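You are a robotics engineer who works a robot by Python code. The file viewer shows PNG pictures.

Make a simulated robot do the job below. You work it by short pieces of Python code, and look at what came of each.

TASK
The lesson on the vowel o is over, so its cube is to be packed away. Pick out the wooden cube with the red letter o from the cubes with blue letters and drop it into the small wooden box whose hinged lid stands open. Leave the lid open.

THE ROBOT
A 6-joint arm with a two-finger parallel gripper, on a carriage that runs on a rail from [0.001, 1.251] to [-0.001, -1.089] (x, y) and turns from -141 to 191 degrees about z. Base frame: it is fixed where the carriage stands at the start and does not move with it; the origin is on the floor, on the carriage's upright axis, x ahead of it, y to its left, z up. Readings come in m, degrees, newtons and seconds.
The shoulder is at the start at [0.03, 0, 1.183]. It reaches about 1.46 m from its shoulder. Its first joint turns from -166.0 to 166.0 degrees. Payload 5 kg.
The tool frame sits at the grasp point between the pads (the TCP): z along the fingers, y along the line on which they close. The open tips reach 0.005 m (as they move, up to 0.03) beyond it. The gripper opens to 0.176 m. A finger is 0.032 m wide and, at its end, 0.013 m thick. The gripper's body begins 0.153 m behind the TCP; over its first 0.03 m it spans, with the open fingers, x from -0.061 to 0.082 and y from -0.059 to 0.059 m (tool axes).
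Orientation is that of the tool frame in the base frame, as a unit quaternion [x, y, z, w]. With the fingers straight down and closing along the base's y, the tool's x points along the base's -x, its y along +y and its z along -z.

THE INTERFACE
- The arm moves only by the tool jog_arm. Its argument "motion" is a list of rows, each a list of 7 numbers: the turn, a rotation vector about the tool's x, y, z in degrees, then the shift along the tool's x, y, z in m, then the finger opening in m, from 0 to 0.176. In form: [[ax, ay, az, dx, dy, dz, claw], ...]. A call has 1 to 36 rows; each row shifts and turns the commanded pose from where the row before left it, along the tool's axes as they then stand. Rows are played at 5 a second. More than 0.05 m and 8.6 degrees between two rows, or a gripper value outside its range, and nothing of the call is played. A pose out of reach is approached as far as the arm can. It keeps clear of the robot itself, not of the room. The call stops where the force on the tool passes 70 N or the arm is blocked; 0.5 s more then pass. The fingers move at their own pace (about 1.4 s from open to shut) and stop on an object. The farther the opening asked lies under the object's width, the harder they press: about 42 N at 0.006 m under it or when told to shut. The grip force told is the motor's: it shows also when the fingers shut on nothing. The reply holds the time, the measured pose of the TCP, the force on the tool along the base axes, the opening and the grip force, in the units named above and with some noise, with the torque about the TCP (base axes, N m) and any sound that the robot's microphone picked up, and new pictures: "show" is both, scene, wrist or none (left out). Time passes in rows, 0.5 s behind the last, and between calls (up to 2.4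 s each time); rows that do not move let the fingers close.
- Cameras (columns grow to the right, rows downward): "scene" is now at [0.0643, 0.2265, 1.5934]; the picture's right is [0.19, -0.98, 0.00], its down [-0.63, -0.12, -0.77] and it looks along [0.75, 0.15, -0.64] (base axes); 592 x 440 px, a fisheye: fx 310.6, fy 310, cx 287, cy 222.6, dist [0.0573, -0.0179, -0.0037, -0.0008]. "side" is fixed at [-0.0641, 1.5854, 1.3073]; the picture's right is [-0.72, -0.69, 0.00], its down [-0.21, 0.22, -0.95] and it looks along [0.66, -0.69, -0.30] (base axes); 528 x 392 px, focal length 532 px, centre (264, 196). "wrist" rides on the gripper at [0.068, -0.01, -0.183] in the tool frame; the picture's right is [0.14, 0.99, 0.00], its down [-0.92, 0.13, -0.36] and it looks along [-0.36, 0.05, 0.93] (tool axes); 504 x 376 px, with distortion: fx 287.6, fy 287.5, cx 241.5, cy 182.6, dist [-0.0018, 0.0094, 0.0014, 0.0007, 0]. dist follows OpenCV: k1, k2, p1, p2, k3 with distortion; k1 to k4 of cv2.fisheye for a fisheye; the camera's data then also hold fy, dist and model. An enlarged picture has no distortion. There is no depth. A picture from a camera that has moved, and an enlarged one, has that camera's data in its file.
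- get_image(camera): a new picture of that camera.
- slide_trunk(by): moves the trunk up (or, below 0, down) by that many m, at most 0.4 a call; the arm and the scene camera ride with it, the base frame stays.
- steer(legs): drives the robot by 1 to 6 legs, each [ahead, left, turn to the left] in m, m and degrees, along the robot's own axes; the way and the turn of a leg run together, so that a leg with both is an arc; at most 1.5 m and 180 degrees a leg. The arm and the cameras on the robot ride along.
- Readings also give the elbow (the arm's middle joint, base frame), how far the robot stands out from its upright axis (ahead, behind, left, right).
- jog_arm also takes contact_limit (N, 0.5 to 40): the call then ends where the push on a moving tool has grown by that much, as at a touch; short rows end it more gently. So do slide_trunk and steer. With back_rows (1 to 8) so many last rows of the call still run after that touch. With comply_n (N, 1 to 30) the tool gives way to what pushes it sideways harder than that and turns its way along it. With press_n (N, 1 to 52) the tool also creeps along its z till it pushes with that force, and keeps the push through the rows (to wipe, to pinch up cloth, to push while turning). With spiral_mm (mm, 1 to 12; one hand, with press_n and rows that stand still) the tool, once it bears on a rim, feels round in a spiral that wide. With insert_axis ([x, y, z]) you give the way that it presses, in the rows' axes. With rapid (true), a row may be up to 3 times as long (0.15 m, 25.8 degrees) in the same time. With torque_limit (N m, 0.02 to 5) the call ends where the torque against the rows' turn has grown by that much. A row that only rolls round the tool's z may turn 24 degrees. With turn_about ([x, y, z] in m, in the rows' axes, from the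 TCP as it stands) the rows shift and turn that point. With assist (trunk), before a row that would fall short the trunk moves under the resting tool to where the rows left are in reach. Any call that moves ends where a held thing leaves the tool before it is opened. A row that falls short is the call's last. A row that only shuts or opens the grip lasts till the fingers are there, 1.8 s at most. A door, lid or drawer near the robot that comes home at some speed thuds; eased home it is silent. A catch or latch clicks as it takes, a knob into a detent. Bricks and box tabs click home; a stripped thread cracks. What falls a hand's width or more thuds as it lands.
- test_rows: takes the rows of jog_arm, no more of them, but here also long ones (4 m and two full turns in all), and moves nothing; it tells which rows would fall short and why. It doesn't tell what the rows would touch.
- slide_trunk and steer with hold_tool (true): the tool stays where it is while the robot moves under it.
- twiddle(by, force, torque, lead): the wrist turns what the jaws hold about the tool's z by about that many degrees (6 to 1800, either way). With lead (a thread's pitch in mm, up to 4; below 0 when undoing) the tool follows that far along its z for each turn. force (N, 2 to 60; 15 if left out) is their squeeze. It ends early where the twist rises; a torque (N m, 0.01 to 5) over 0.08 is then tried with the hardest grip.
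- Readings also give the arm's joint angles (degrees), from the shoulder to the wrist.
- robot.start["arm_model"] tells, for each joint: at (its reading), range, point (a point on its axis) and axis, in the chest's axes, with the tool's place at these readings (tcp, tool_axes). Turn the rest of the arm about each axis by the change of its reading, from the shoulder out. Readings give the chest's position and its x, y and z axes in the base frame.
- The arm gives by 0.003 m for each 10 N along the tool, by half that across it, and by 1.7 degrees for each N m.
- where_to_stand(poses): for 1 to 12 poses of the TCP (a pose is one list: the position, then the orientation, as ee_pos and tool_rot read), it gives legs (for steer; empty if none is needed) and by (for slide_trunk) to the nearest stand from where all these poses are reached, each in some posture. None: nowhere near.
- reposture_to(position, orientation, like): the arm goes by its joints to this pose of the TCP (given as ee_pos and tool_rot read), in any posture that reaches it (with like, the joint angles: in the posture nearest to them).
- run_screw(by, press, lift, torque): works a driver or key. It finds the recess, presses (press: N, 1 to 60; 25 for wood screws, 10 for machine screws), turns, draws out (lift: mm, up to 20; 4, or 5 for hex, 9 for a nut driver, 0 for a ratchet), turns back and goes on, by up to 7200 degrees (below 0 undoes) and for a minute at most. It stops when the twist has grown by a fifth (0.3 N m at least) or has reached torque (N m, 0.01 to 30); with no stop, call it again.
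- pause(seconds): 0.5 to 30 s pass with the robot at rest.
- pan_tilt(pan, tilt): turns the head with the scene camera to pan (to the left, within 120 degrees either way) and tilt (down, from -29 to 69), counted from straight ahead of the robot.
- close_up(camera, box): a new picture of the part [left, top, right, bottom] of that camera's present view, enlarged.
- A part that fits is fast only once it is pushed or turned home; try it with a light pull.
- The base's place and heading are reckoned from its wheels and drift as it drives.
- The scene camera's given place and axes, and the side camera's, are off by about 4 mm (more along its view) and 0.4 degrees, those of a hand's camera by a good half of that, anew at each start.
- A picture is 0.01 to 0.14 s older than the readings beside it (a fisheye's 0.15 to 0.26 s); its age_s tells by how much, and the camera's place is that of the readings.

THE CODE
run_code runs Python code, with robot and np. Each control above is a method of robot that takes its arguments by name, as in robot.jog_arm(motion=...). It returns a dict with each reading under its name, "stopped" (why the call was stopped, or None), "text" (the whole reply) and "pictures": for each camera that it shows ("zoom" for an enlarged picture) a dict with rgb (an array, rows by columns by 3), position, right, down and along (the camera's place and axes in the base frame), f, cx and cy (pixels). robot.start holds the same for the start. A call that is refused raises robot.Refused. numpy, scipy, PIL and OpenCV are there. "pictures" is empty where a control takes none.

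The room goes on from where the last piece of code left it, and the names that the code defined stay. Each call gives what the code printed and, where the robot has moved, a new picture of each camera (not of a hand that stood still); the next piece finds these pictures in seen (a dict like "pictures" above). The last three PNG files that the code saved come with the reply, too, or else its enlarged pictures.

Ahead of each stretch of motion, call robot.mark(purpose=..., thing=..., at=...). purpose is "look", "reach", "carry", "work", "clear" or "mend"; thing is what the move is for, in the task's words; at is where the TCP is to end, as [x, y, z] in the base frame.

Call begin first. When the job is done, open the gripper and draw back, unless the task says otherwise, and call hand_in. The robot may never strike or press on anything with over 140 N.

Request:
begin()

```text
The code runs in /workdir/runs/start0.
time_s: 0.0
ee_pos: [0.6811, 0.3282, 1.0594]
tool_rot: [0.0, 1.0, 0.0, -0.001]
ft_force: [0.2, -0.3, -1.1]
wrist_torque: [0.0, 0.02, 0.02]
opening: 0.1758
grip_force: 0.1
joint angles: [-26.8, 31.8, 0.0, 106.0, 0.0, 42.2, 26.8]
elbow: [0.3709, 0.1705, 1.7108]
trunk travel left (down, up): [-0.15, 0.2]
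robot x, y, heading: [0.0042, 0.0023, -0.0]
stands out: [0.752, 0.247, 1.481, 1.319]
chest position: [-0.0003, 0.0008, 1.1826]
chest axes: [[1.0, 0.0, 0.0], [0.0, 1.0, 0.0], [0.0, 0.0, 1.0]]
head pan, tilt: [11.1, 40.0]
at 0 s; pictures: scene, wrist, side
```

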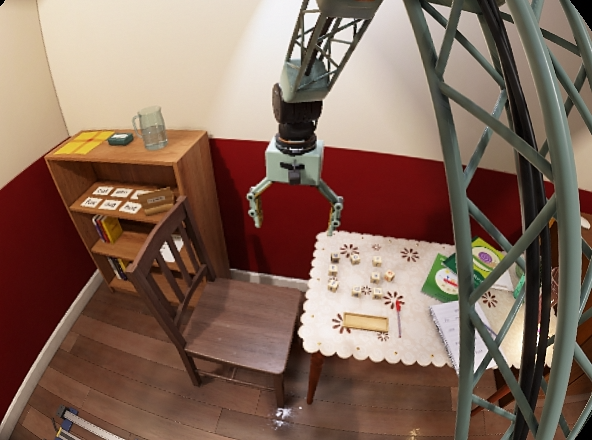

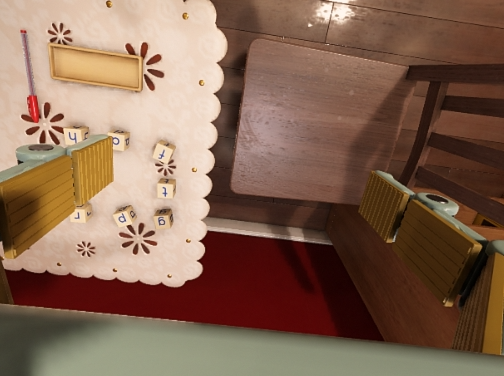

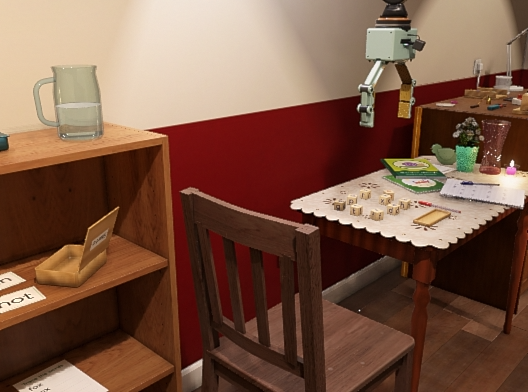

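```python
import numpy as np, json
from PIL import Image
s=robot.start
print({k:v for k,v in s.items() if k not in('pictures','text')})
for k,p in s['pictures'].items():
    print(k,{a:b for a,b in p.items() if a!='rgb'})
z1=robot.close_up(camera='scene',box=[310,235,420,345])
z2=robot.close_up(camera='scene',box=[110,170,200,240])
z3=robot.close_up(camera='side',box=[20,190,140,300])
for i,z in enumerate([z1,z2,z3]):
    p=z['pictures']['zoom']; print({a:b for a,b in p.items() if a!='rgb'},p['rgb'].shape)
    Image.fromarray(p['rgb']).save(f'z{i}.png')
```

```text
{'stopped': None, 'time_s': 0.0, 'ee_pos': [0.6811, 0.3282, 1.0594], 'tool_rot': [0.0, 1.0, 0.0, -0.001], 'ft_force': [0.2, -0.3, -1.1], 'wrist_torque': [0.0, 0.02, 0.02], 'opening': 0.1758, 'grip_force': 0.1, 'joint angles': [-26.8, 31.8, 0.0, 106.0, 0.0, 42.2, 26.8], 'elbow': [0.3709, 0.1705, 1.7108], 'trunk travel left (down, up)': [-0.15, 0.2], 'robot x, y, heading': [0.0042, 0.0023, -0.0], 'stands out': [0.752, 0.247, 1.481, 1.319], 'chest position': [-0.0003, 0.0008, 1.1826], 'chest axes': [[1.0, 0.0, 0.0], [0.0, 1.0, 0.0], [0.0, 0.0, 1.0]], 'head pan, tilt': [11.1, 40.0], 'arm_model': {'at': [-26.82, 31.81, 0.0, 106.04, 0.0, 42.16, 26.81], 'range': [[-164.0, 164.0], [-84.0, 118.0], [0.0, 0.0], [2.0, 147.0], [-164.0, 164.0], [-115.0, 115.0], [-172.0, 172.0]], 'point': [[0.03, 0.0, -0.178], [0.03, 0.0, 0.0], [0.1217, 0.0463, 0.1656], [0.3697, 0.1717, 0.5283], [0.4896, 0.2323, 0.4469], [0.6812, 0.3292, 0.2098], [0.6812, 0.3292, 0.1398]], 'axis': [[0.0, 0.0, -1.0], [-0.4511, 0.8925, 0.0], [0.0, 0.0, 0.0], [-0.4511, 0.8925, 0.0], [0.599, 0.3028, -0.7413], [-0.4511, 0.8925, 0.0], [0.0, 0.0, -1.0]], 'slides': [False, False, False, False, False, False, False], 'tcp': [0.6812, 0.3292, -0.1232], 'tool_axes': [[-1.0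, 0.0, 0.0], [0.0, 1.0, 0.0], [0.0, 0.0, -1.0]]}}
scene {'position': array([0.0643, 0.2265, 1.5934]), 'right': array([ 0.1922, -0.9814,  0.    ]), 'down': array([-0.6312, -0.1236, -0.7657]), 'along': array([ 0.7514,  0.1472, -0.6432]), 'f': 310.6, 'cx': 287.0, 'cy': 222.6, 'fy': 310.0, 'dist': array([ 0.0573, -0.0179, -0.0037, -0.0008]), 'model': 'fisheye', 'age_s': 0.225}
wrist {'position': array([0.6115, 0.3207, 1.2433]), 'right': array([-1.383e-01,  9.904e-01,  6.000e-04]), 'down': array([0.9231, 0.1287, 0.3625]), 'along': array([ 0.3589,  0.0507, -0.932 ]), 'f': 287.6, 'cx': 241.5, 'cy': 182.6, 'fy': 287.5, 'dist': array([-0.0018,  0.0094,  0.0014,  0.0007,  0.    ]), 'model': 'radial', 'age_s': 0.037}
side {'position': array([-0.0641,  1.5854,  1.3073]), 'right': array([-0.721, -0.693,  0.   ]), 'down': array([-0.2112,  0.2197, -0.9524]), 'along': array([ 0.66  , -0.6867, -0.3048]), 'f': 532.5, 'cx': 264.0, 'cy': 196.0, 'age_s': 0.026}
{'position': array([0.0643, 0.2265, 1.5934]), 'right': array([ 0.1922, -0.9814,  0.    ]), 'down': array([-0.6312, -0.1236, -0.7657]), 'along': array([ 0.7514,  0.1472, -0.6432]), 'f': 1480.5, 'cx': -110.0, 'cy': -57.7, 'age_s': 0.225} (592, 592, 3)
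{'position': array([0.0643, 0.2265, 1.5934]), 'right': array([ 0.1922, -0.9814,  0.    ]), 'down': array([-0.6312, -0.1236, -0.7657]), 'along': array([ 0.7514,  0.1472, -0.6432]), 'f': 1703.2, 'cx': 1079.6, 'cy': 403.8, 'age_s': 0.225} (592, 592, 3)
{'position': array([-0.0641,  1.5854,  1.3073]), 'right': array([-0.721, -0.693,  0.   ]), 'down': array([-0.2112,  0.2197, -0.9524]), 'along': array([ 0.66  , -0.6867, -0.3048]), 'f': 1897.7, 'cx': 919.7, 'cy': 21.4, 'age_s': 0.026} (392, 528, 3)
at 0 s; pictures: z0.png, z1.png, z2.png
```

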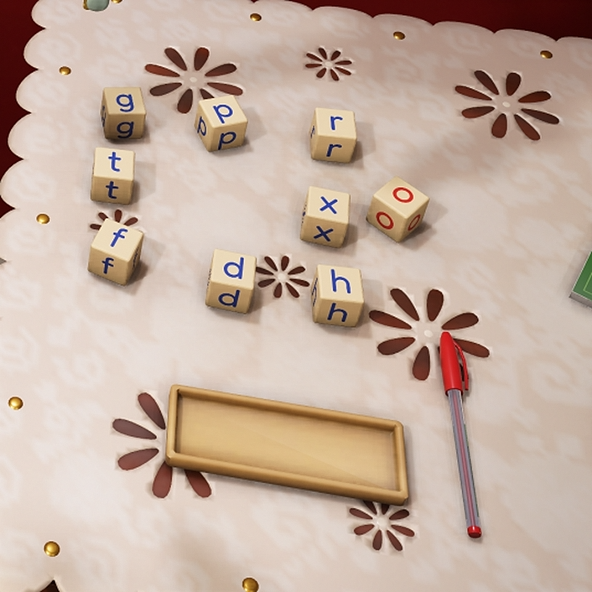

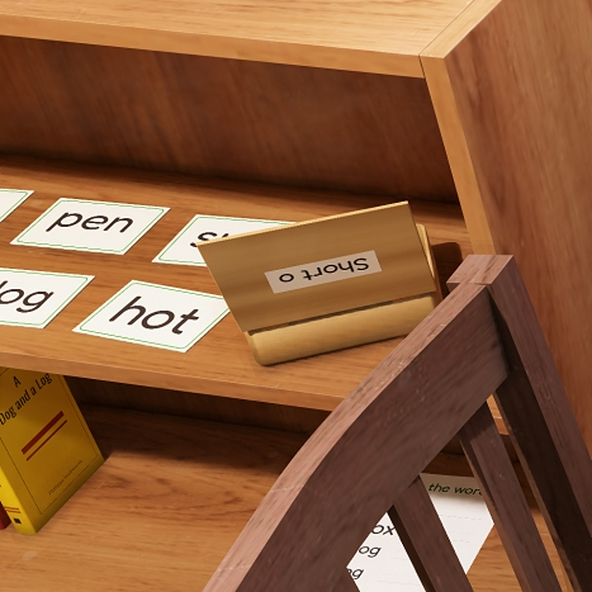

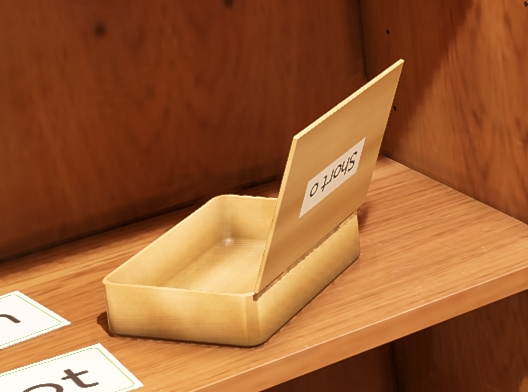

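```python
import cv2
from scipy.spatial.transform import Rotation as R
def ray(p,u,v):
    x=(u-p['cx'])/p['f']; y=(v-p['cy'])/p.get('fy',p['f'])
    if p.get('model')=='fisheye':
        q=cv2.fisheye.undistortPoints(np.array([[[x,y]]],float),np.eye(3),np.array(p['dist'],float))[0,0]; x,y=q
    elif p.get('model')=='radial':
        q=cv2.undistortPoints(np.array([[[x,y]]],float),np.eye(3),np.array(p['dist'],float))[0,0]; x,y=q
    d=np.array(p['along'])+x*np.array(p['right'])+y*np.array(p['down'])
    return np.array(p['position']),d/np.linalg.norm(d)
def proj(p,X):
    X=np.atleast_2d(np.array(X,float))-p['position']
    c=np.stack([X@p['right'],X@p['down'],X@p['along']],1)
    K=np.array([[p['f'],0,p['cx']],[0,p.get('fy',p['f']),p['cy']],[0,0,1]])
    if p.get('model')=='fisheye':
        return cv2.fisheye.projectPoints(c[None],np.zeros(3),np.zeros(3),K,np.array(p['dist'],float))[0][0]
    d=np.array(p['dist'],float) if p.get('model')=='radial' else None
    return cv2.projectPoints(c,np.zeros(3),np.zeros(3),K,d)[0][:,0]
def tri(*obs):
    A=np.zeros((3,3));b=np.zeros(3);rs=[ray(*o) for o in obs]
    for o,d in rs:
        M=np.eye(3)-np.outer(d,d);A+=M;b+=M@o
    X=np.linalg.solve(A,b)
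    return X.round(4),[round(float(np.linalg.norm(np.cross(X-o,d))),4) for o,d in rs]
def onz(p,u,v,z):
    o,d=ray(p,u,v);return (o+d*(z-o[2])/d[2]).round(4)
def cu(cam,box,name=None):
    p=robot.close_up(camera=cam,box=box)['pictures']['zoom']
    if name: Image.fromarray(p['rgb']).save(name+'.png')
    return p
Z1,Z2,Z3=[z['pictures']['zoom'] for z in(z1,z2,z3)]
S0=s['pictures']
Z4=cu('side',[325,170,445,240],'a')
Z5=cu('scene',[30,90,250,310],'b')
Z6=cu('side',[0,50,340,392],'c')
```

```text
at 0 s; pictures: a.png, b.png, c.png
```

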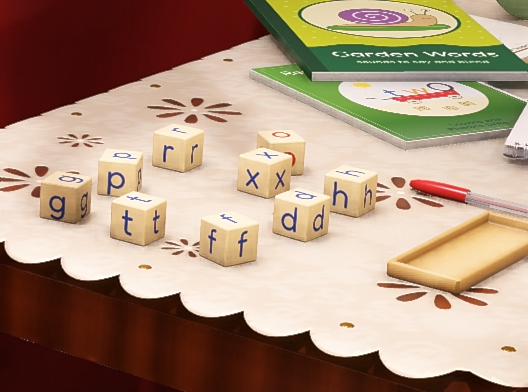

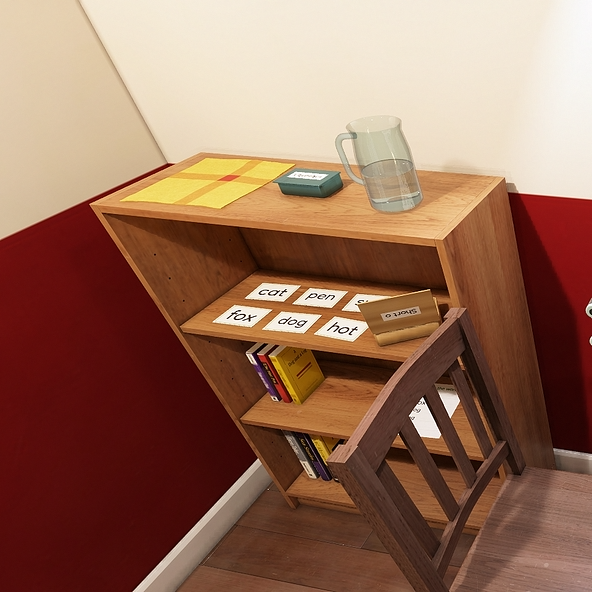

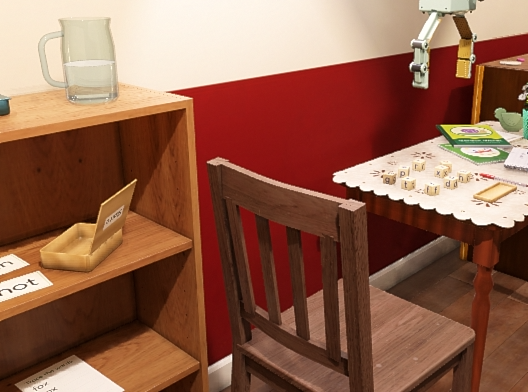

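```python
print('cubes top')
for n,a,b in [('o',(402,194),(281,134)),('x',(328,203),(266,155)),('h',(340,281),(351,172)),('d',(233,267),(302,196)),('f',(118,236),(228,219)),('g',(124,101),(66,178)),('r',(334,122),(178,131))]:
    print(n,tri((Z1,*a),(Z4,*b)))
print('lid top L',tri((Z2,197,243),(Z3,295,137)))
print('lid top R',tri((Z2,408,202),(Z3,403,60)))
print('lid bot L',tri((Z2,246,333),(Z3,256,297)))
print('lid bot R',tri((Z2,437,291),(Z3,357,209)))
print('box bottom near L',tri((Z2,262,364),(Z3,260,345)))
print('shelf top front R',tri((Z5,442,239),(Z6,192,98)))
print('chair post far',tri((Z5,458,311),(Z6,218,160)))
print('chair post near',tri((Z5,342,453),(Z6,352,204)))
print('hot',tri((Z2,183,352),(Z6,53,283)))
print('hot2',tri((Z2,183,352),(Z3,143,385)))
Z7=cu('side',[120,110,220,300],'a')
Z8=cu('scene',[130,110,230,210],'b')
Z9=cu('scene',[368,255,408,295],'c')
```

```text
cubes top
o (array([ 0.85  , -0.0056,  0.7501]), [0.0082, 0.0082])
x (array([0.8308, 0.0483, 0.7495]), [0.0079, 0.0079])
h (array([0.7601, 0.0424, 0.7503]), [0.0082, 0.0082])
d (array([0.7585, 0.1159, 0.7495]), [0.008, 0.008])
f (array([0.7701, 0.1978, 0.7495]), [0.0077, 0.0077])
g (array([0.9074, 0.2036, 0.7492]), [0.0087, 0.0087])
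r (array([0.9161, 0.0411, 0.7486]), [0.0082, 0.0082])
lid top L (array([0.9611, 1.0667, 0.8808]), [0.0057, 0.0057])
lid top R (array([1.0426, 0.9414, 0.8802]), [0.0059, 0.0059])
lid bot L (array([0.9955, 1.0868, 0.7682]), [0.0059, 0.0059])
lid bot R (array([1.0796, 0.9662, 0.766 ]), [0.0059, 0.0059])
box bottom near L (array([0.9988, 1.0865, 0.7334]), [0.0055, 0.0055])
shelf top front R (array([0.9756, 0.8346, 1.0508]), [0.0056, 0.0056])
chair post far (array([0.9281, 0.8098, 0.9196]), [0.0057, 0.0057])
chair post near (array([0.553 , 0.8137, 0.9204]), [0.0067, 0.0067])
hot (array([1.0029, 1.1604, 0.7335]), [0.0071, 0.0071])
hot2 (array([1.0035, 1.1613, 0.7317]), [0.0062, 0.0062])
at 0 s; pictures: a.png, b.png, c.png
```

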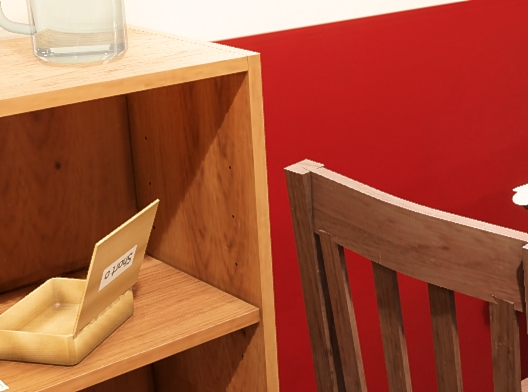

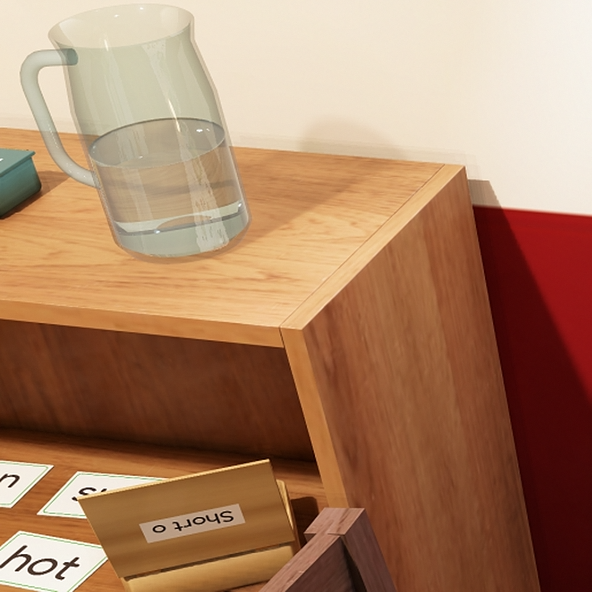

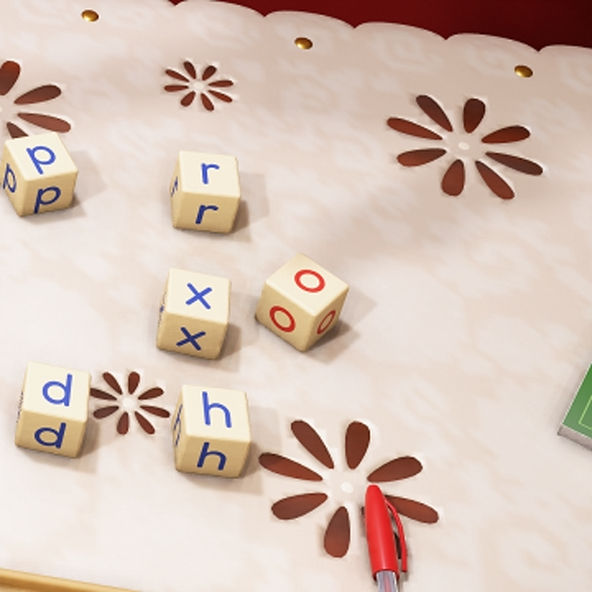

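```python
W1=cu('wrist',[40,110,200,240],'a')
G1=cu('scene',[225,70,375,245],'b')
G2=cu('side',[320,0,460,140],'c')
```

```text
at 0 s; pictures: a.png, b.png, c.png
```

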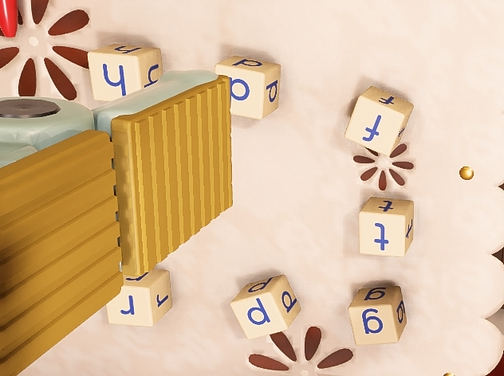

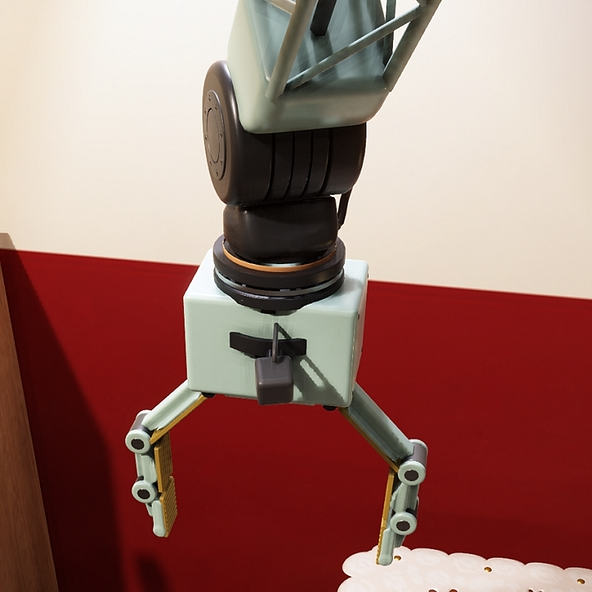

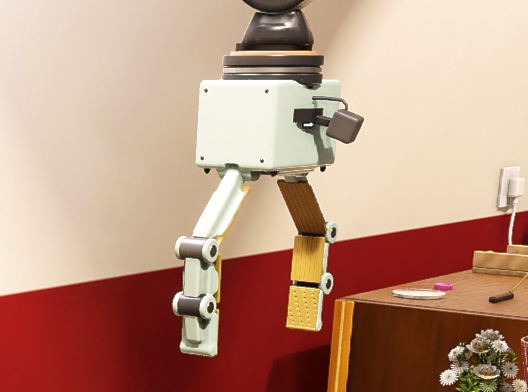

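```python
from scipy.optimize import least_squares
pts={
 'f':[('sc',Z1,118,236),('si',Z4,228,219),('w',W1,373,128)],
 't':[('sc',Z1,114,161),('si',Z4,138,199),('w',W1,381,236)],
 'g':[('sc',Z1,124,101),('si',Z4,66,178),('w',W1,373,321)],
 'p':[('sc',Z1,223,111),('si',Z4,121,155),('w',W1,258,311)],
 'h':[('sc',Z1,340,281),('si',Z4,351,172),('w',W1,114,79)],
 'r':[('sc',Z1,334,122),('si',Z4,178,131),('w',W1,128,305)],
 'o':[('sc',Z1,402,194),('si',Z4,281,134)],
 'x':[('sc',Z1,328,203),('si',Z4,266,155)],
 'tack':[('sc',Z1,42,218),('si',Z4,145,267),('w',W1,466,173)],
 'lidL':[('sc',Z2,197,243),('si',Z3,295,137)],
 'lidR':[('sc',Z2,408,202),('si',Z3,403,60)],
 'hL':[('sc',Z2,246,333),('si',Z3,256,297)],
 'hR':[('sc',Z2,437,291),('si',Z3,357,209)],
 'shelfTR':[('sc',Z8,301,329),('si',Z7,260,54)],
 'hot':[('sc',Z2,183,352),('si',Z3,143,385)],
 'chairN':[('sc',Z5,342,453),('si',Z6,352,204)],
 'cam':[('sc',G1,274,380),('si',G2,345,126)],
}
def corr(p,c):
    q=dict(p);Rm=R.from_rotvec(c[:3]).as_matrix()
    for k in('right','down','along'): q[k]=Rm@np.array(p[k])
    q['position']=np.array(p['position'])+c[3:]
    return q
names=list(pts);cams=['sc','si','w']
X0=np.array([tri(*[(p,u,v) for _,p,u,v in pts[n]])[0] for n in names])
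sig={'sc':(0.004,0.003),'si':(0.004,0.003),'w':(0.0025,0.0018)}
def res(x):
    C={c:x[6*i:6*i+6] for i,c in enumerate(cams)};X=x[18:].reshape(-1,3);r=[]
    for c in cams: r+=list(C[c][:3]/sig[c][0])+list(C[c][3:]/sig[c][1])
    for n,Xi in zip(names,X):
        for c,p,u,v in pts[n]:
            r+=list((proj(corr(p,C[c]),Xi)[0]-[u,v])/(2.0 if n not in('cam','chairN') else 4))
    return np.array(r)
sol=least_squares(res,np.r_[np.zeros(18),X0.ravel()],x_scale=0.003)
C={c:sol.x[6*i:6*i+6] for i,c in enumerate(cams)}
for c in cams: print(c,np.degrees(C[c][:3]).round(2),C[c][3:].round(4))
for n,Xi in zip(names,sol.x[18:].reshape(-1,3)): print(n,Xi.round(4))
print(np.abs(sol.fun[18:]).max(),sol.cost)
sc=lambda p:corr(p,C['sc']); si=lambda p:corr(p,C['si'])
zt=sol.x[18:].reshape(-1,3)[6,2]
oc=np.array([onz(sc(Z9),u,v,zt) for u,v in[(301,252),(349,287),(314,321),(267,285)]]);print(oc,oc.mean(0))
for i in range(4):
    d=oc[(i+1)%4]-oc[i];print(np.linalg.norm(d).round(4),np.degrees(np.arctan2(d[1],d[0])).round(1))
print('x',[onz(sc(Z9),u,v,zt) for u,v in[(170,267),(231,273),(228,322),(166,316)]])
zr=sol.x[18:].reshape(-1,3)[11,2]
print('box',[onz(si(Z3),u,v,zr) for u,v in[(102,281),(219,193),(256,295)]])
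# gripper
print('tipL',tri((sc(G1),160,536),(si(G2),212,355)),'tipR',tri((sc(G1),384,564),(si(G2),318,331)))
print('jL1',tri((sc(G1),137,442),(si(G2),211,250)),'jL2',tri((sc(G1),143,493),(si(G2),208,306)))
print('jR1',tri((sc(G1),412,475),(si(G2),332,232)),'jR2',tri((sc(G1),403,526),(si(G2),328,284)))
print('body',tri((sc(G1),188,390),(si(G2),279,171)),tri((sc(G1),184,298),(si(G2),280,84)))
```

```text
sc [ 0.02 -0.14  0.05] [0.0017 0.0009 0.    ]
si [ 0.2   0.17 -0.19] [-0.0013  0.0001 -0.001 ]
w [-0.02 -0.    0.01] [-0.0001 -0.0004  0.0003]
f [0.7687 0.1983 0.7458]
t [0.8403 0.2065 0.7461]
g [0.905  0.2039 0.746 ]
p [0.9087 0.1267 0.7455]
h [0.7594 0.0421 0.7457]
r [0.915  0.0404 0.7449]
o [ 0.8486 -0.0058  0.7459]
x [0.8294 0.0482 0.7455]
tack [0.7999 0.2542 0.7164]
lidL [0.9599 1.0659 0.8796]
lidR [1.0409 0.9406 0.8789]
hL [0.9945 1.0864 0.767 ]
hR [1.0781 0.9657 0.7647]
shelfTR [0.9728 0.8328 1.0488]
hot [1.0028 1.161  0.7307]
chairN [0.5519 0.8138 0.9183]
cam [0.6097 0.3182 1.2544]
0.7663345678122084 4.024985567248512
[[ 0.8666 -0.0035  0.7459]
 [ 0.8477 -0.0253  0.7459]
 [ 0.8222 -0.0068  0.7459]
 [ 0.8411  0.0145  0.7459]] [ 0.8444   -0.005275  0.7459  ]
0.0289 -130.9
0.0315 144.0
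0.0285 48.4
0.0312 -35.2
x [array([0.8437, 0.0615, 0.7459]), array([0.8456, 0.0317, 0.7459]), array([0.8134, 0.0344, 0.7459]), array([0.8114, 0.064 , 0.7459])]
box [array([1.0883, 1.1437, 0.767 ]), array([1.1697, 1.0221, 0.767 ]), array([0.9972, 1.085 , 0.767 ])]
tipL (array([0.6646, 0.4243, 1.0542]), [0.0006, 0.0006]) tipR (array([0.6656, 0.232 , 1.0532]), [0.0006, 0.0006])
jL1 (array([0.6647, 0.4372, 1.1501]), [0.0, 0.0]) jL2 (array([0.6644, 0.436 , 1.0999]), [0.0008, 0.0008])
jR1 (array([0.6657, 0.2192, 1.1488]), [0.0003, 0.0003]) jR2 (array([0.6645, 0.2208, 1.0983]), [0.0002, 0.0002])
body (array([0.6354, 0.3847, 1.2194]), [0.0032, 0.0032]) (array([0.6391, 0.3855, 1.2914]), [0.0017, 0.0017])
at 0 s; pictures: none, as the robot has not moved
```

```python
from scipy.spatial.transform import Slerp
def ori(head,pitch):
    h,p=np.radians([head,pitch])
    z=np.array([np.cos(p)*np.cos(h),np.cos(p)*np.sin(h),-np.sin(p)]);y=np.array([-np.sin(h),np.cos(h),0])
    return R.from_matrix(np.stack([np.cross(y,z),y,z],1))
def bez(P,t):
    P=[np.array(p,float) for p in P]
    while len(P)>1: P=[a+(b-a)*t for a,b in zip(P[:-1],P[1:])]
    return P[0]
def ease(n,k=0.3):
    t=(np.arange(n)+0.5)/n; v=np.minimum(1,np.minimum(t,1-t)/k); return np.cumsum(v)/v.sum()
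def path(r,ctrl,R1,g1,n,rfrac=1.0,gfrac=1.0,g0=None):
    p0=np.array(r['ee_pos']);R0=R.from_quat(r['tool_rot']);g0=r['opening'] if g0 is None else g0
    P=[p0]+list(ctrl);tt=np.linspace(0,1,300);q=np.array([bez(P,t) for t in tt])
    L=np.r_[0,np.cumsum(np.linalg.norm(np.diff(q,axis=0),axis=1))];L/=L[-1]
    sl=Slerp([0,1],R.concatenate([R0,R1]))
    return [(bez(P,np.interp(e,L,tt)),sl(min(1,e/rfrac)),float(min(0.176,g0+(g1-g0)*min(1,e/gfrac)))) for e in ease(n)]
def rows(r,poses):
    p=np.array(r['ee_pos']);Q=R.from_quat(r['tool_rot']);out=[]
    for p1,Q1,g in poses:
        out.append([*np.degrees((Q.inv()*Q1).as_rotvec()),*Q.inv().apply(p1-p),g]);p,Q=p1,Q1
    a=np.array(out);print('rows',len(a),'max step',np.linalg.norm(a[:,3:6],axis=1).max().round(4),'max turn',np.linalg.norm(a[:,:3],axis=1).max().round(2))
    return a.tolist()
def rep(r): print({k:r[k] for k in('stopped','ee_pos','tool_rot','ft_force','opening','grip_force','joint angles','robot x, y, heading') if k in r})
HD=-38.5
u_=np.array([np.cos(np.radians(HD)),np.sin(np.radians(HD)),0])
pre=np.array([0.8444,-0.0053,0.835])+0.004*u_
m=rows(s,path(s,[[0.78,0.13,1.03],pre+[0,0,0.12],pre],ori(HD,90),0.052,15,rfrac=0.9,gfrac=0.8))
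t=robot.test_rows(motion=m);print(t['text'])
robot.mark(purpose='reach',thing='wooden cube with the red letter o',at=pre.tolist())
r=robot.jog_arm(motion=m,show='both');rep(r)
```

```text
rows 15 max step 0.0447 max turn 4.05
every row is in reach
{'stopped': None, 'ee_pos': [0.8485, -0.008, 0.8374], 'tool_rot': [0.33, 0.944, -0.001, 0.0], 'ft_force': [0.4, 0.5, -0.3], 'opening': 0.0523, 'grip_force': 0.0, 'joint angles': [0.5, 51.7, 0.0, 97.3, -0.1, 30.9, 38.1], 'robot x, y, heading': [0.0042, 0.0023, -0.0]}
at 3 s; pictures: scene, wrist, side
```

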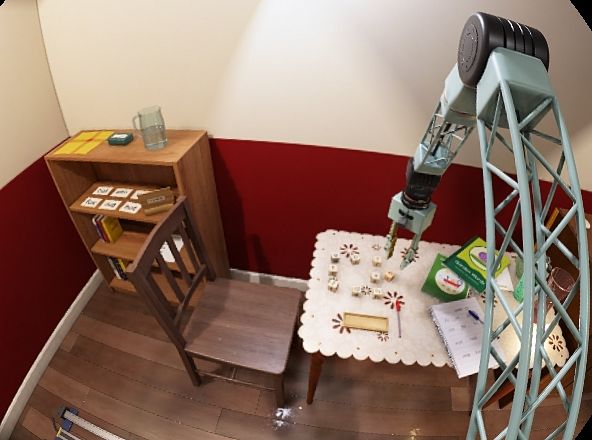

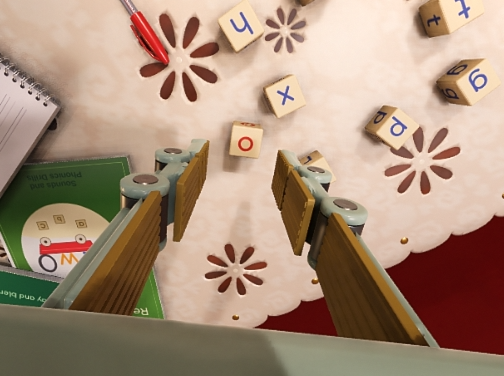

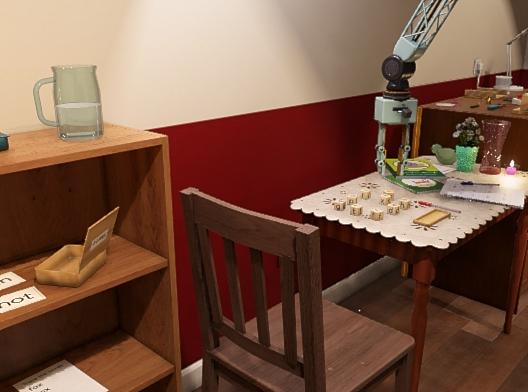

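```python
W2=cu('wrist',[185,65,335,195],'a')
G3=cu('scene',[370,225,430,290],'b')
G4=cu('side',[360,140,430,215],'c')
```

```text
at 3 s; pictures: a.png, b.png, c.png
```

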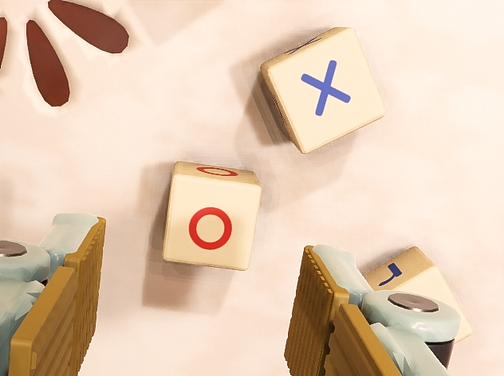

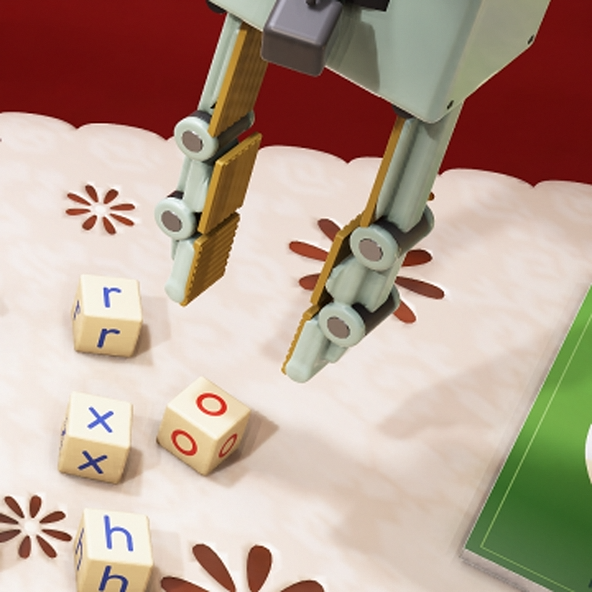

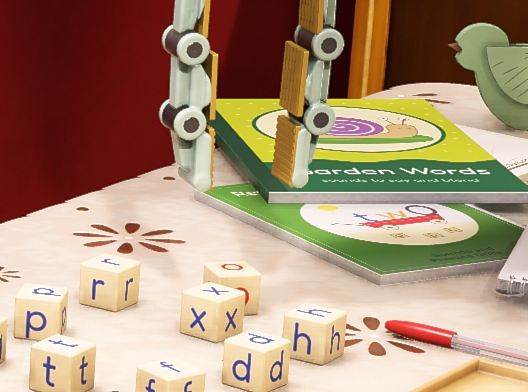

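```python
print('o',tri((W2,210,228),(sc(Z1),402,194),(si(Z4),281,134)), tri((W2,210,228),(si(G4),232,267)))
print('x',tri((W2,325,88),(sc(Z1),328,203),(si(Z4),266,155)))
Q=R.from_quat(r['tool_rot']);p=np.array(r['ee_pos'])
loc=lambda X:Q.inv().apply(np.array(X)-p).round(4)
oc=np.array([onz(W2,u,v,0.746) for u,v in[(171,173),(261,184),(248,271),(162,260)]]);print(oc.mean(0),loc(oc),loc(oc.mean(0)))
for i in range(4):
    d=oc[(i+1)%4]-oc[i];print(np.linalg.norm(d).round(4),np.degrees(np.arctan2(d[1],d[0])).round(1))
print('x',loc([onz(W2,u,v,0.746) for u,v in[(267,67),(351,25),(386,114),(305,155)]]))
a=tri((sc(G3),184,305),(si(G4),209,191),(W2,305,245));b=tri((sc(G3),285,374),(si(G4),292,187),(W2,104,218))
print(a,loc(a[0]),b,loc(b[0]))
```

```text
o (array([ 0.8472, -0.0038,  0.7469]), [0.0015, 0.0017, 0.0004]) (array([ 0.8468, -0.0024,  0.7464]), [0.0004, 0.0004])
x (array([0.8273, 0.0504, 0.747 ]), [0.0015, 0.0019, 0.0009])
[ 0.845875 -0.001275  0.746   ] [[ 0.021  -0.0115  0.0914]
 [ 0.0215  0.0184  0.0914]
 [-0.0085  0.019   0.0914]
 [-0.0087 -0.0107  0.0914]] [0.0063 0.0038 0.0914]
0.0299 52.5
0.03 -37.4
0.0297 -128.0
0.0297 142.9
x [[0.058  0.0141 0.0913]
 [0.0737 0.0378 0.0913]
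 [0.0492 0.0543 0.0913]
 [0.0328 0.031  0.0913]]
(array([0.8532, 0.0216, 0.8044]), [0.0034, 0.0015, 0.0025]) [0.0148 0.0261 0.0329] (array([ 0.8182, -0.0219,  0.8044]), [0.0034, 0.0009, 0.0033]) [ 0.0151 -0.0297  0.033 ]
at 3 s; pictures: none, as the robot has not moved
```

```python
g=p+Q.apply([0.0045,0.003,0]);g[2]=0.753
print(g)
ps=path(r,[[g[0],g[1],0.81],g],ori(-37.8,90),0.052,6,g0=0.052)
m=rows(r,ps)+[[0,0,0,0,0,0,0.052],[0,0,0,0,0,0,0.023],[0,0,0,0,0,0,0.023]]
robot.mark(purpose='reach',thing='wooden cube with the red letter o',at=g.tolist())
r=robot.jog_arm(motion=m,show='both');rep(r)
W3=cu('wrist',[165,100,335,250],'a')
G5=cu('side',[360,160,430,225],'b')
```

```text
[ 0.84684911 -0.00284981  0.753     ]
rows 6 max step 0.0201 max turn 0.18
{'stopped': None, 'ee_pos': [0.847, -0.0011, 0.7498], 'tool_rot': [0.325, 0.946, -0.001, 0.002], 'ft_force': [0.0, 0.0, 0.3], 'opening': 0.0228, 'grip_force': 0.0, 'joint angles': [0.1, 57.9, 0.0, 96.8, -0.1, 25.0, 37.9], 'robot x, y, heading': [0.0042, 0.0023, -0.0]}
at 6 s; pictures: scene, wrist, side, a.png, b.png
```

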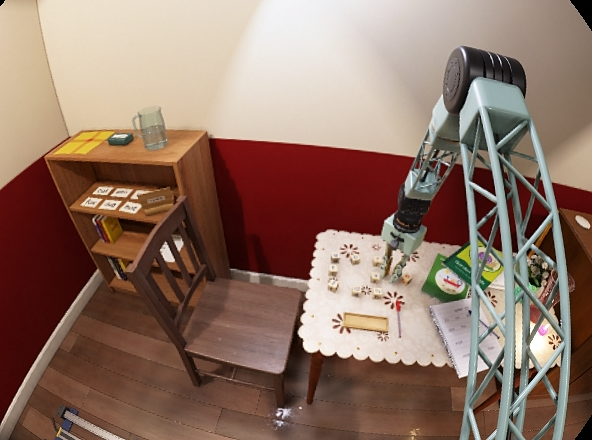

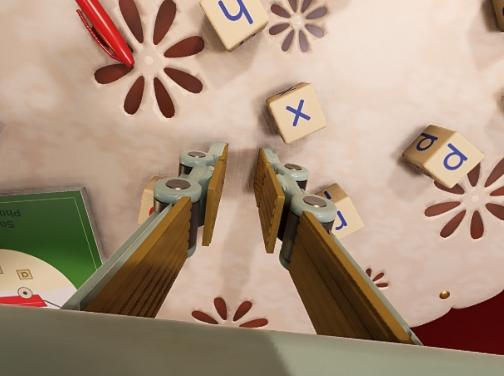

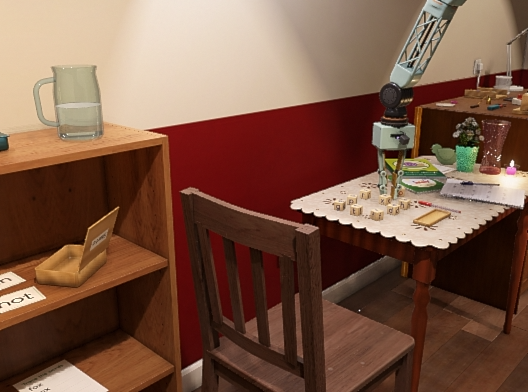

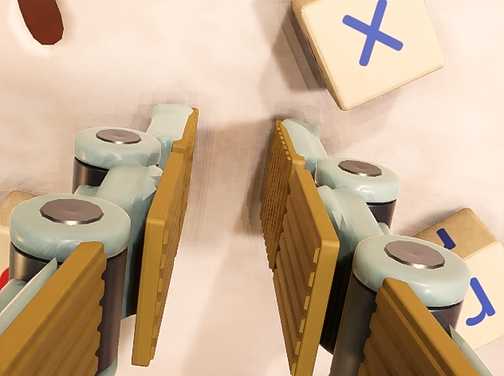

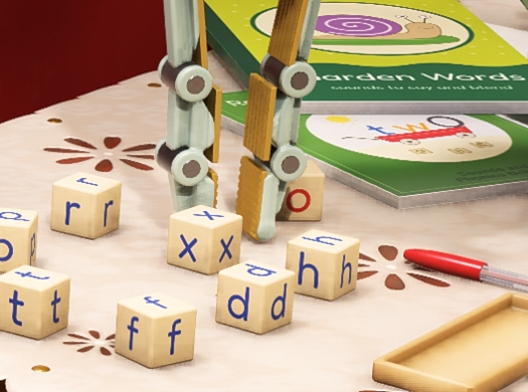

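```python
print(r['text'])
G6=cu('scene',[370,245,430,305],'a')
W4=cu('wrist',[100,140,220,250],'b')
G7=cu('side',[375,170,415,205],'c')
```

```text
time_s: 5.9
ee_pos: [0.847, -0.0011, 0.7498]
tool_rot: [0.325, 0.946, -0.001, 0.002]
ft_force: [0.0, 0.0, 0.3]
mean force: [0.04, -0.12, 0.05]
wrist_torque: [-0.02, 0.0, 0.02]
opening: 0.0228
grip_force: 0.0
joint angles: [0.1, 57.9, 0.0, 96.8, -0.1, 25.0, 37.9]
elbow: [0.6009, 0.0007, 1.4924]
joints allow a turn about the tool's z of: [130.0, -210.0]
trunk travel left (down, up): [-0.15, 0.2]
robot x, y, heading: [0.0042, 0.0023, -0.0]
stands out: [0.914, 0.247, 1.481, 1.319]
chest position: [-0.0003, 0.0008, 1.1826]
chest axes: [[1.0, 0.0, 0.0], [0.0, 1.0, 0.0], [0.0, 0.0, 1.0]]
head pan, tilt: [11.1, 40.0]
at 6 s; pictures: a.png, b.png, c.png
```

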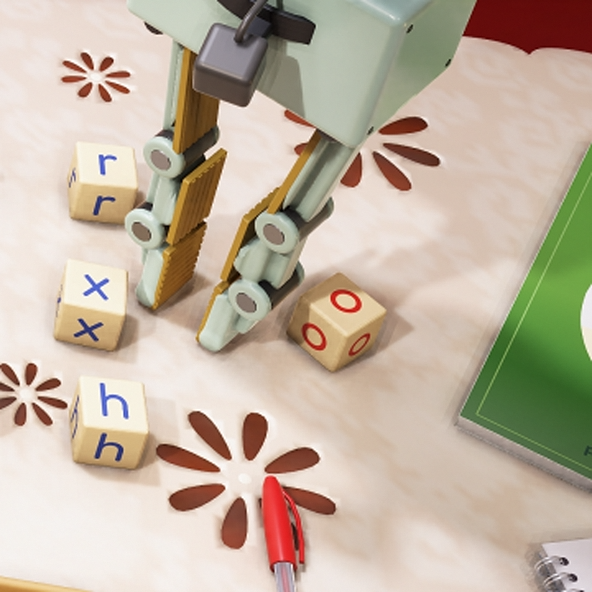

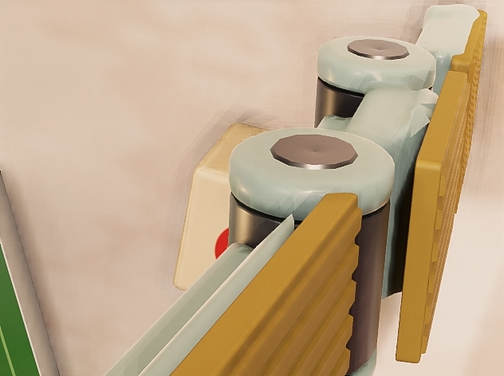

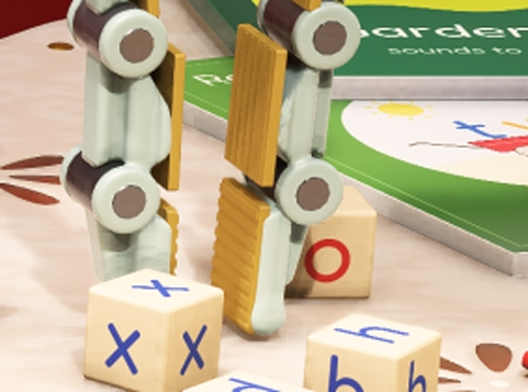

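```python
Q=R.from_quat(r['tool_rot']);p=np.array(r['ee_pos'])
off=np.array([0.8458,-0.002,0.746])-np.array([0.8444,-0.0053,0.746])
print('o letter',onz(sc(G6),346,300,0.746),'x letter',onz(sc(G6),96,287,0.746),'h',onz(sc(G6),115,401,0.746),'r',onz(sc(G6),107,162,0.746))
oc=np.array([onz(sc(G6),u,v,0.746) for u,v in[(338,271),(387,308),(350,340),(302,304)]]);print(oc,oc.mean(0))
for i in range(4):
    d=oc[(i+1)%4]-oc[i];print(np.linalg.norm(d).round(4),np.degrees(np.arctan2(d[1],d[0])).round(1))
print('wrist corners',[onz(W4,u,v,0.746) for u,v in[(195,168),(173,288)]])
print('side face',tri((sc(G6),314,337),(si(G7),328,260)))
print('book',onz(sc(G6),456,420,0.725),onz(sc(G6),590,145,0.725))
print(loc(oc.mean(0)+off))
```

```text
o letter [ 0.8427 -0.0722  0.746 ] x letter [0.8274 0.048  0.746 ] h [0.7585 0.0413 0.746 ] r [0.9147 0.0398 0.746 ]
[[ 0.8611 -0.0704  0.746 ]
 [ 0.8414 -0.0913  0.746 ]
 [ 0.8174 -0.0713  0.746 ]
 [ 0.8359 -0.0508  0.746 ]] [ 0.83895 -0.07095  0.746  ]
0.0287 -133.3
0.0312 140.2
0.0276 47.9
0.0319 -37.9
wrist corners [array([ 0.8212, -0.0667,  0.746 ]), array([ 0.8416, -0.0881,  0.746 ])]
side face (array([ 0.8316, -0.0603,  0.7284]), [0.0001, 0.0001])
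book [ 0.7957 -0.1227  0.725 ] [ 0.999  -0.2213  0.725 ]
[-0.0356 -0.0566  0.004 ]
at 6 s; pictures: none, as the robot has not moved
```

```python
h=np.array([0.841,-0.0675,0.797])
ps=path(r,[[p[0],p[1],0.825],[h[0],h[1]+0.02,0.83],h],ori(-40,90),0.058,9,g0=0.023)
ps=[(a,b,0.023 if i<2 else min(0.058,0.023+0.012*(i-1))) for i,(a,b,c) in enumerate(ps)]
for a,b,c in ps: print(a.round(3),c)
m=rows(r,ps)
robot.mark(purpose='mend',thing='wooden cube with the red letter o',at=h.tolist())
r=robot.jog_arm(motion=m,show='both');rep(r)
W5=cu('wrist',[175,85,325,215],'a')
```

```text
[ 0.847 -0.001  0.753] 0.023
[ 0.847 -0.002  0.764] 0.023
[ 0.847 -0.005  0.781] 0.035
[ 0.846 -0.012  0.799] 0.047
[ 0.844 -0.025  0.813] 0.058
[ 0.842 -0.043  0.816] 0.058
[ 0.841 -0.059  0.808] 0.058
[ 0.841 -0.066  0.8  ] 0.058
[ 0.841 -0.068  0.797] 0.058
rows 9 max step 0.0191 max turn 0.33
{'stopped': None, 'ee_pos': [0.8408, -0.0683, 0.7996], 'tool_rot': [0.338, 0.941, 0.004, -0.002], 'ft_force': [-0.3, -1.0, 0.6], 'opening': 0.0584, 'grip_force': 0.0, 'joint angles': [5.0, 54.3, 0.0, 97.5, 0.9, 28.4, 33.7], 'robot x, y, heading': [0.0042, 0.0023, -0.0]}
at 8 s; pictures: scene, wrist, side, a.png
```

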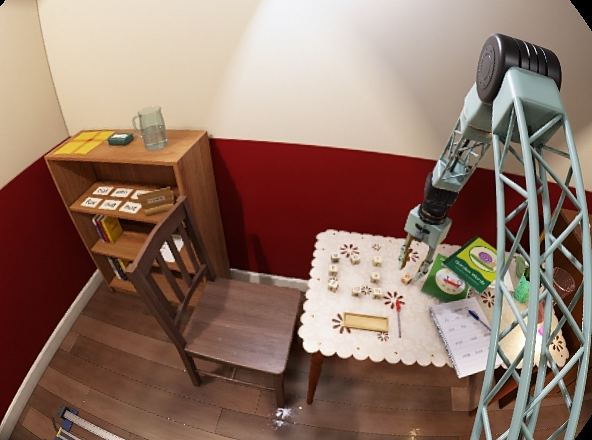

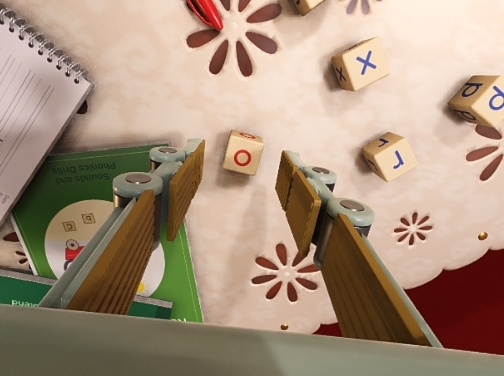

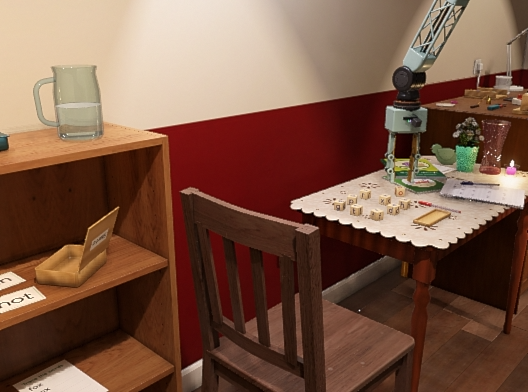

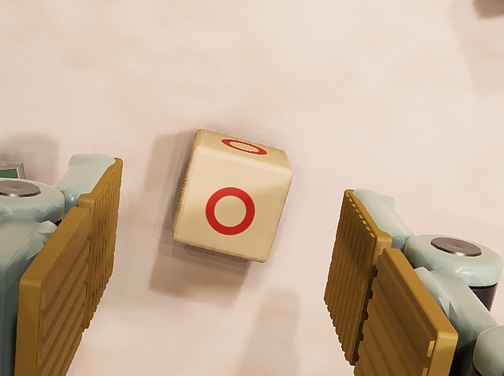

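```python
Q=R.from_quat(r['tool_rot']);p=np.array(r['ee_pos'])
oc=np.array([onz(W5,u,v,0.746) for u,v in[(194,146),(294,170),(267,265),(171,238)]]);print(oc.mean(0),loc(oc.mean(0)))
for i in range(4):
    d=oc[(i+1)%4]-oc[i];print(np.linalg.norm(d).round(4),np.degrees(np.arctan2(d[1],d[0])).round(1))
print('tips',loc([onz(W5,u,v,p[2]-0.03) for u,v in[(123,159),(345,190)]]))
print('book',onz(W5,22,166,0.725),loc(onz(W5,22,166,0.725)))
```

```text
[ 0.841525 -0.066825  0.746   ] [0.     0.0013 0.0536]
0.0298 44.7
0.0303 -45.8
0.0302 -138.2
0.0287 133.6
tips [[ 0.0152 -0.0295  0.0299]
 [ 0.015   0.0294  0.0303]]
book [ 0.8009 -0.1192  0.725 ] [-0.0021 -0.0651  0.0742]
at 8 s; pictures: none, as the robot has not moved
```

```python
g=np.array([0.8413,-0.0672,0.7545])
ps=path(r,[g],ori(-46,90),0.054,4,g0=0.058,rfrac=0.7)
m=rows(r,ps)+[[0,0,0,0,0,0,0.023],[0,0,0,0,0,0,0.023]]
robot.mark(purpose='reach',thing='wooden cube with the red letter o',at=g.tolist())
r=robot.jog_arm(motion=m,show='both');rep(r)
W6=cu('wrist',[165,100,335,250],'a')
G8=cu('side',[375,165,425,210],'b')
```

```text
rows 4 max step 0.0159 max turn 3.28
{'stopped': None, 'ee_pos': [0.8403, -0.0673, 0.753], 'tool_rot': [0.392, 0.92, 0.0, 0.001], 'ft_force': [-0.1, -0.4, 0.0], 'opening': 0.03, 'grip_force': 40.1, 'joint angles': [4.7, 57.6, 0.0, 97.4, -0.1, 24.9, 41.6], 'robot x, y, heading': [0.0042, 0.0023, -0.0]}
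at 11 s; pictures: scene, wrist, side, a.png, b.png
```

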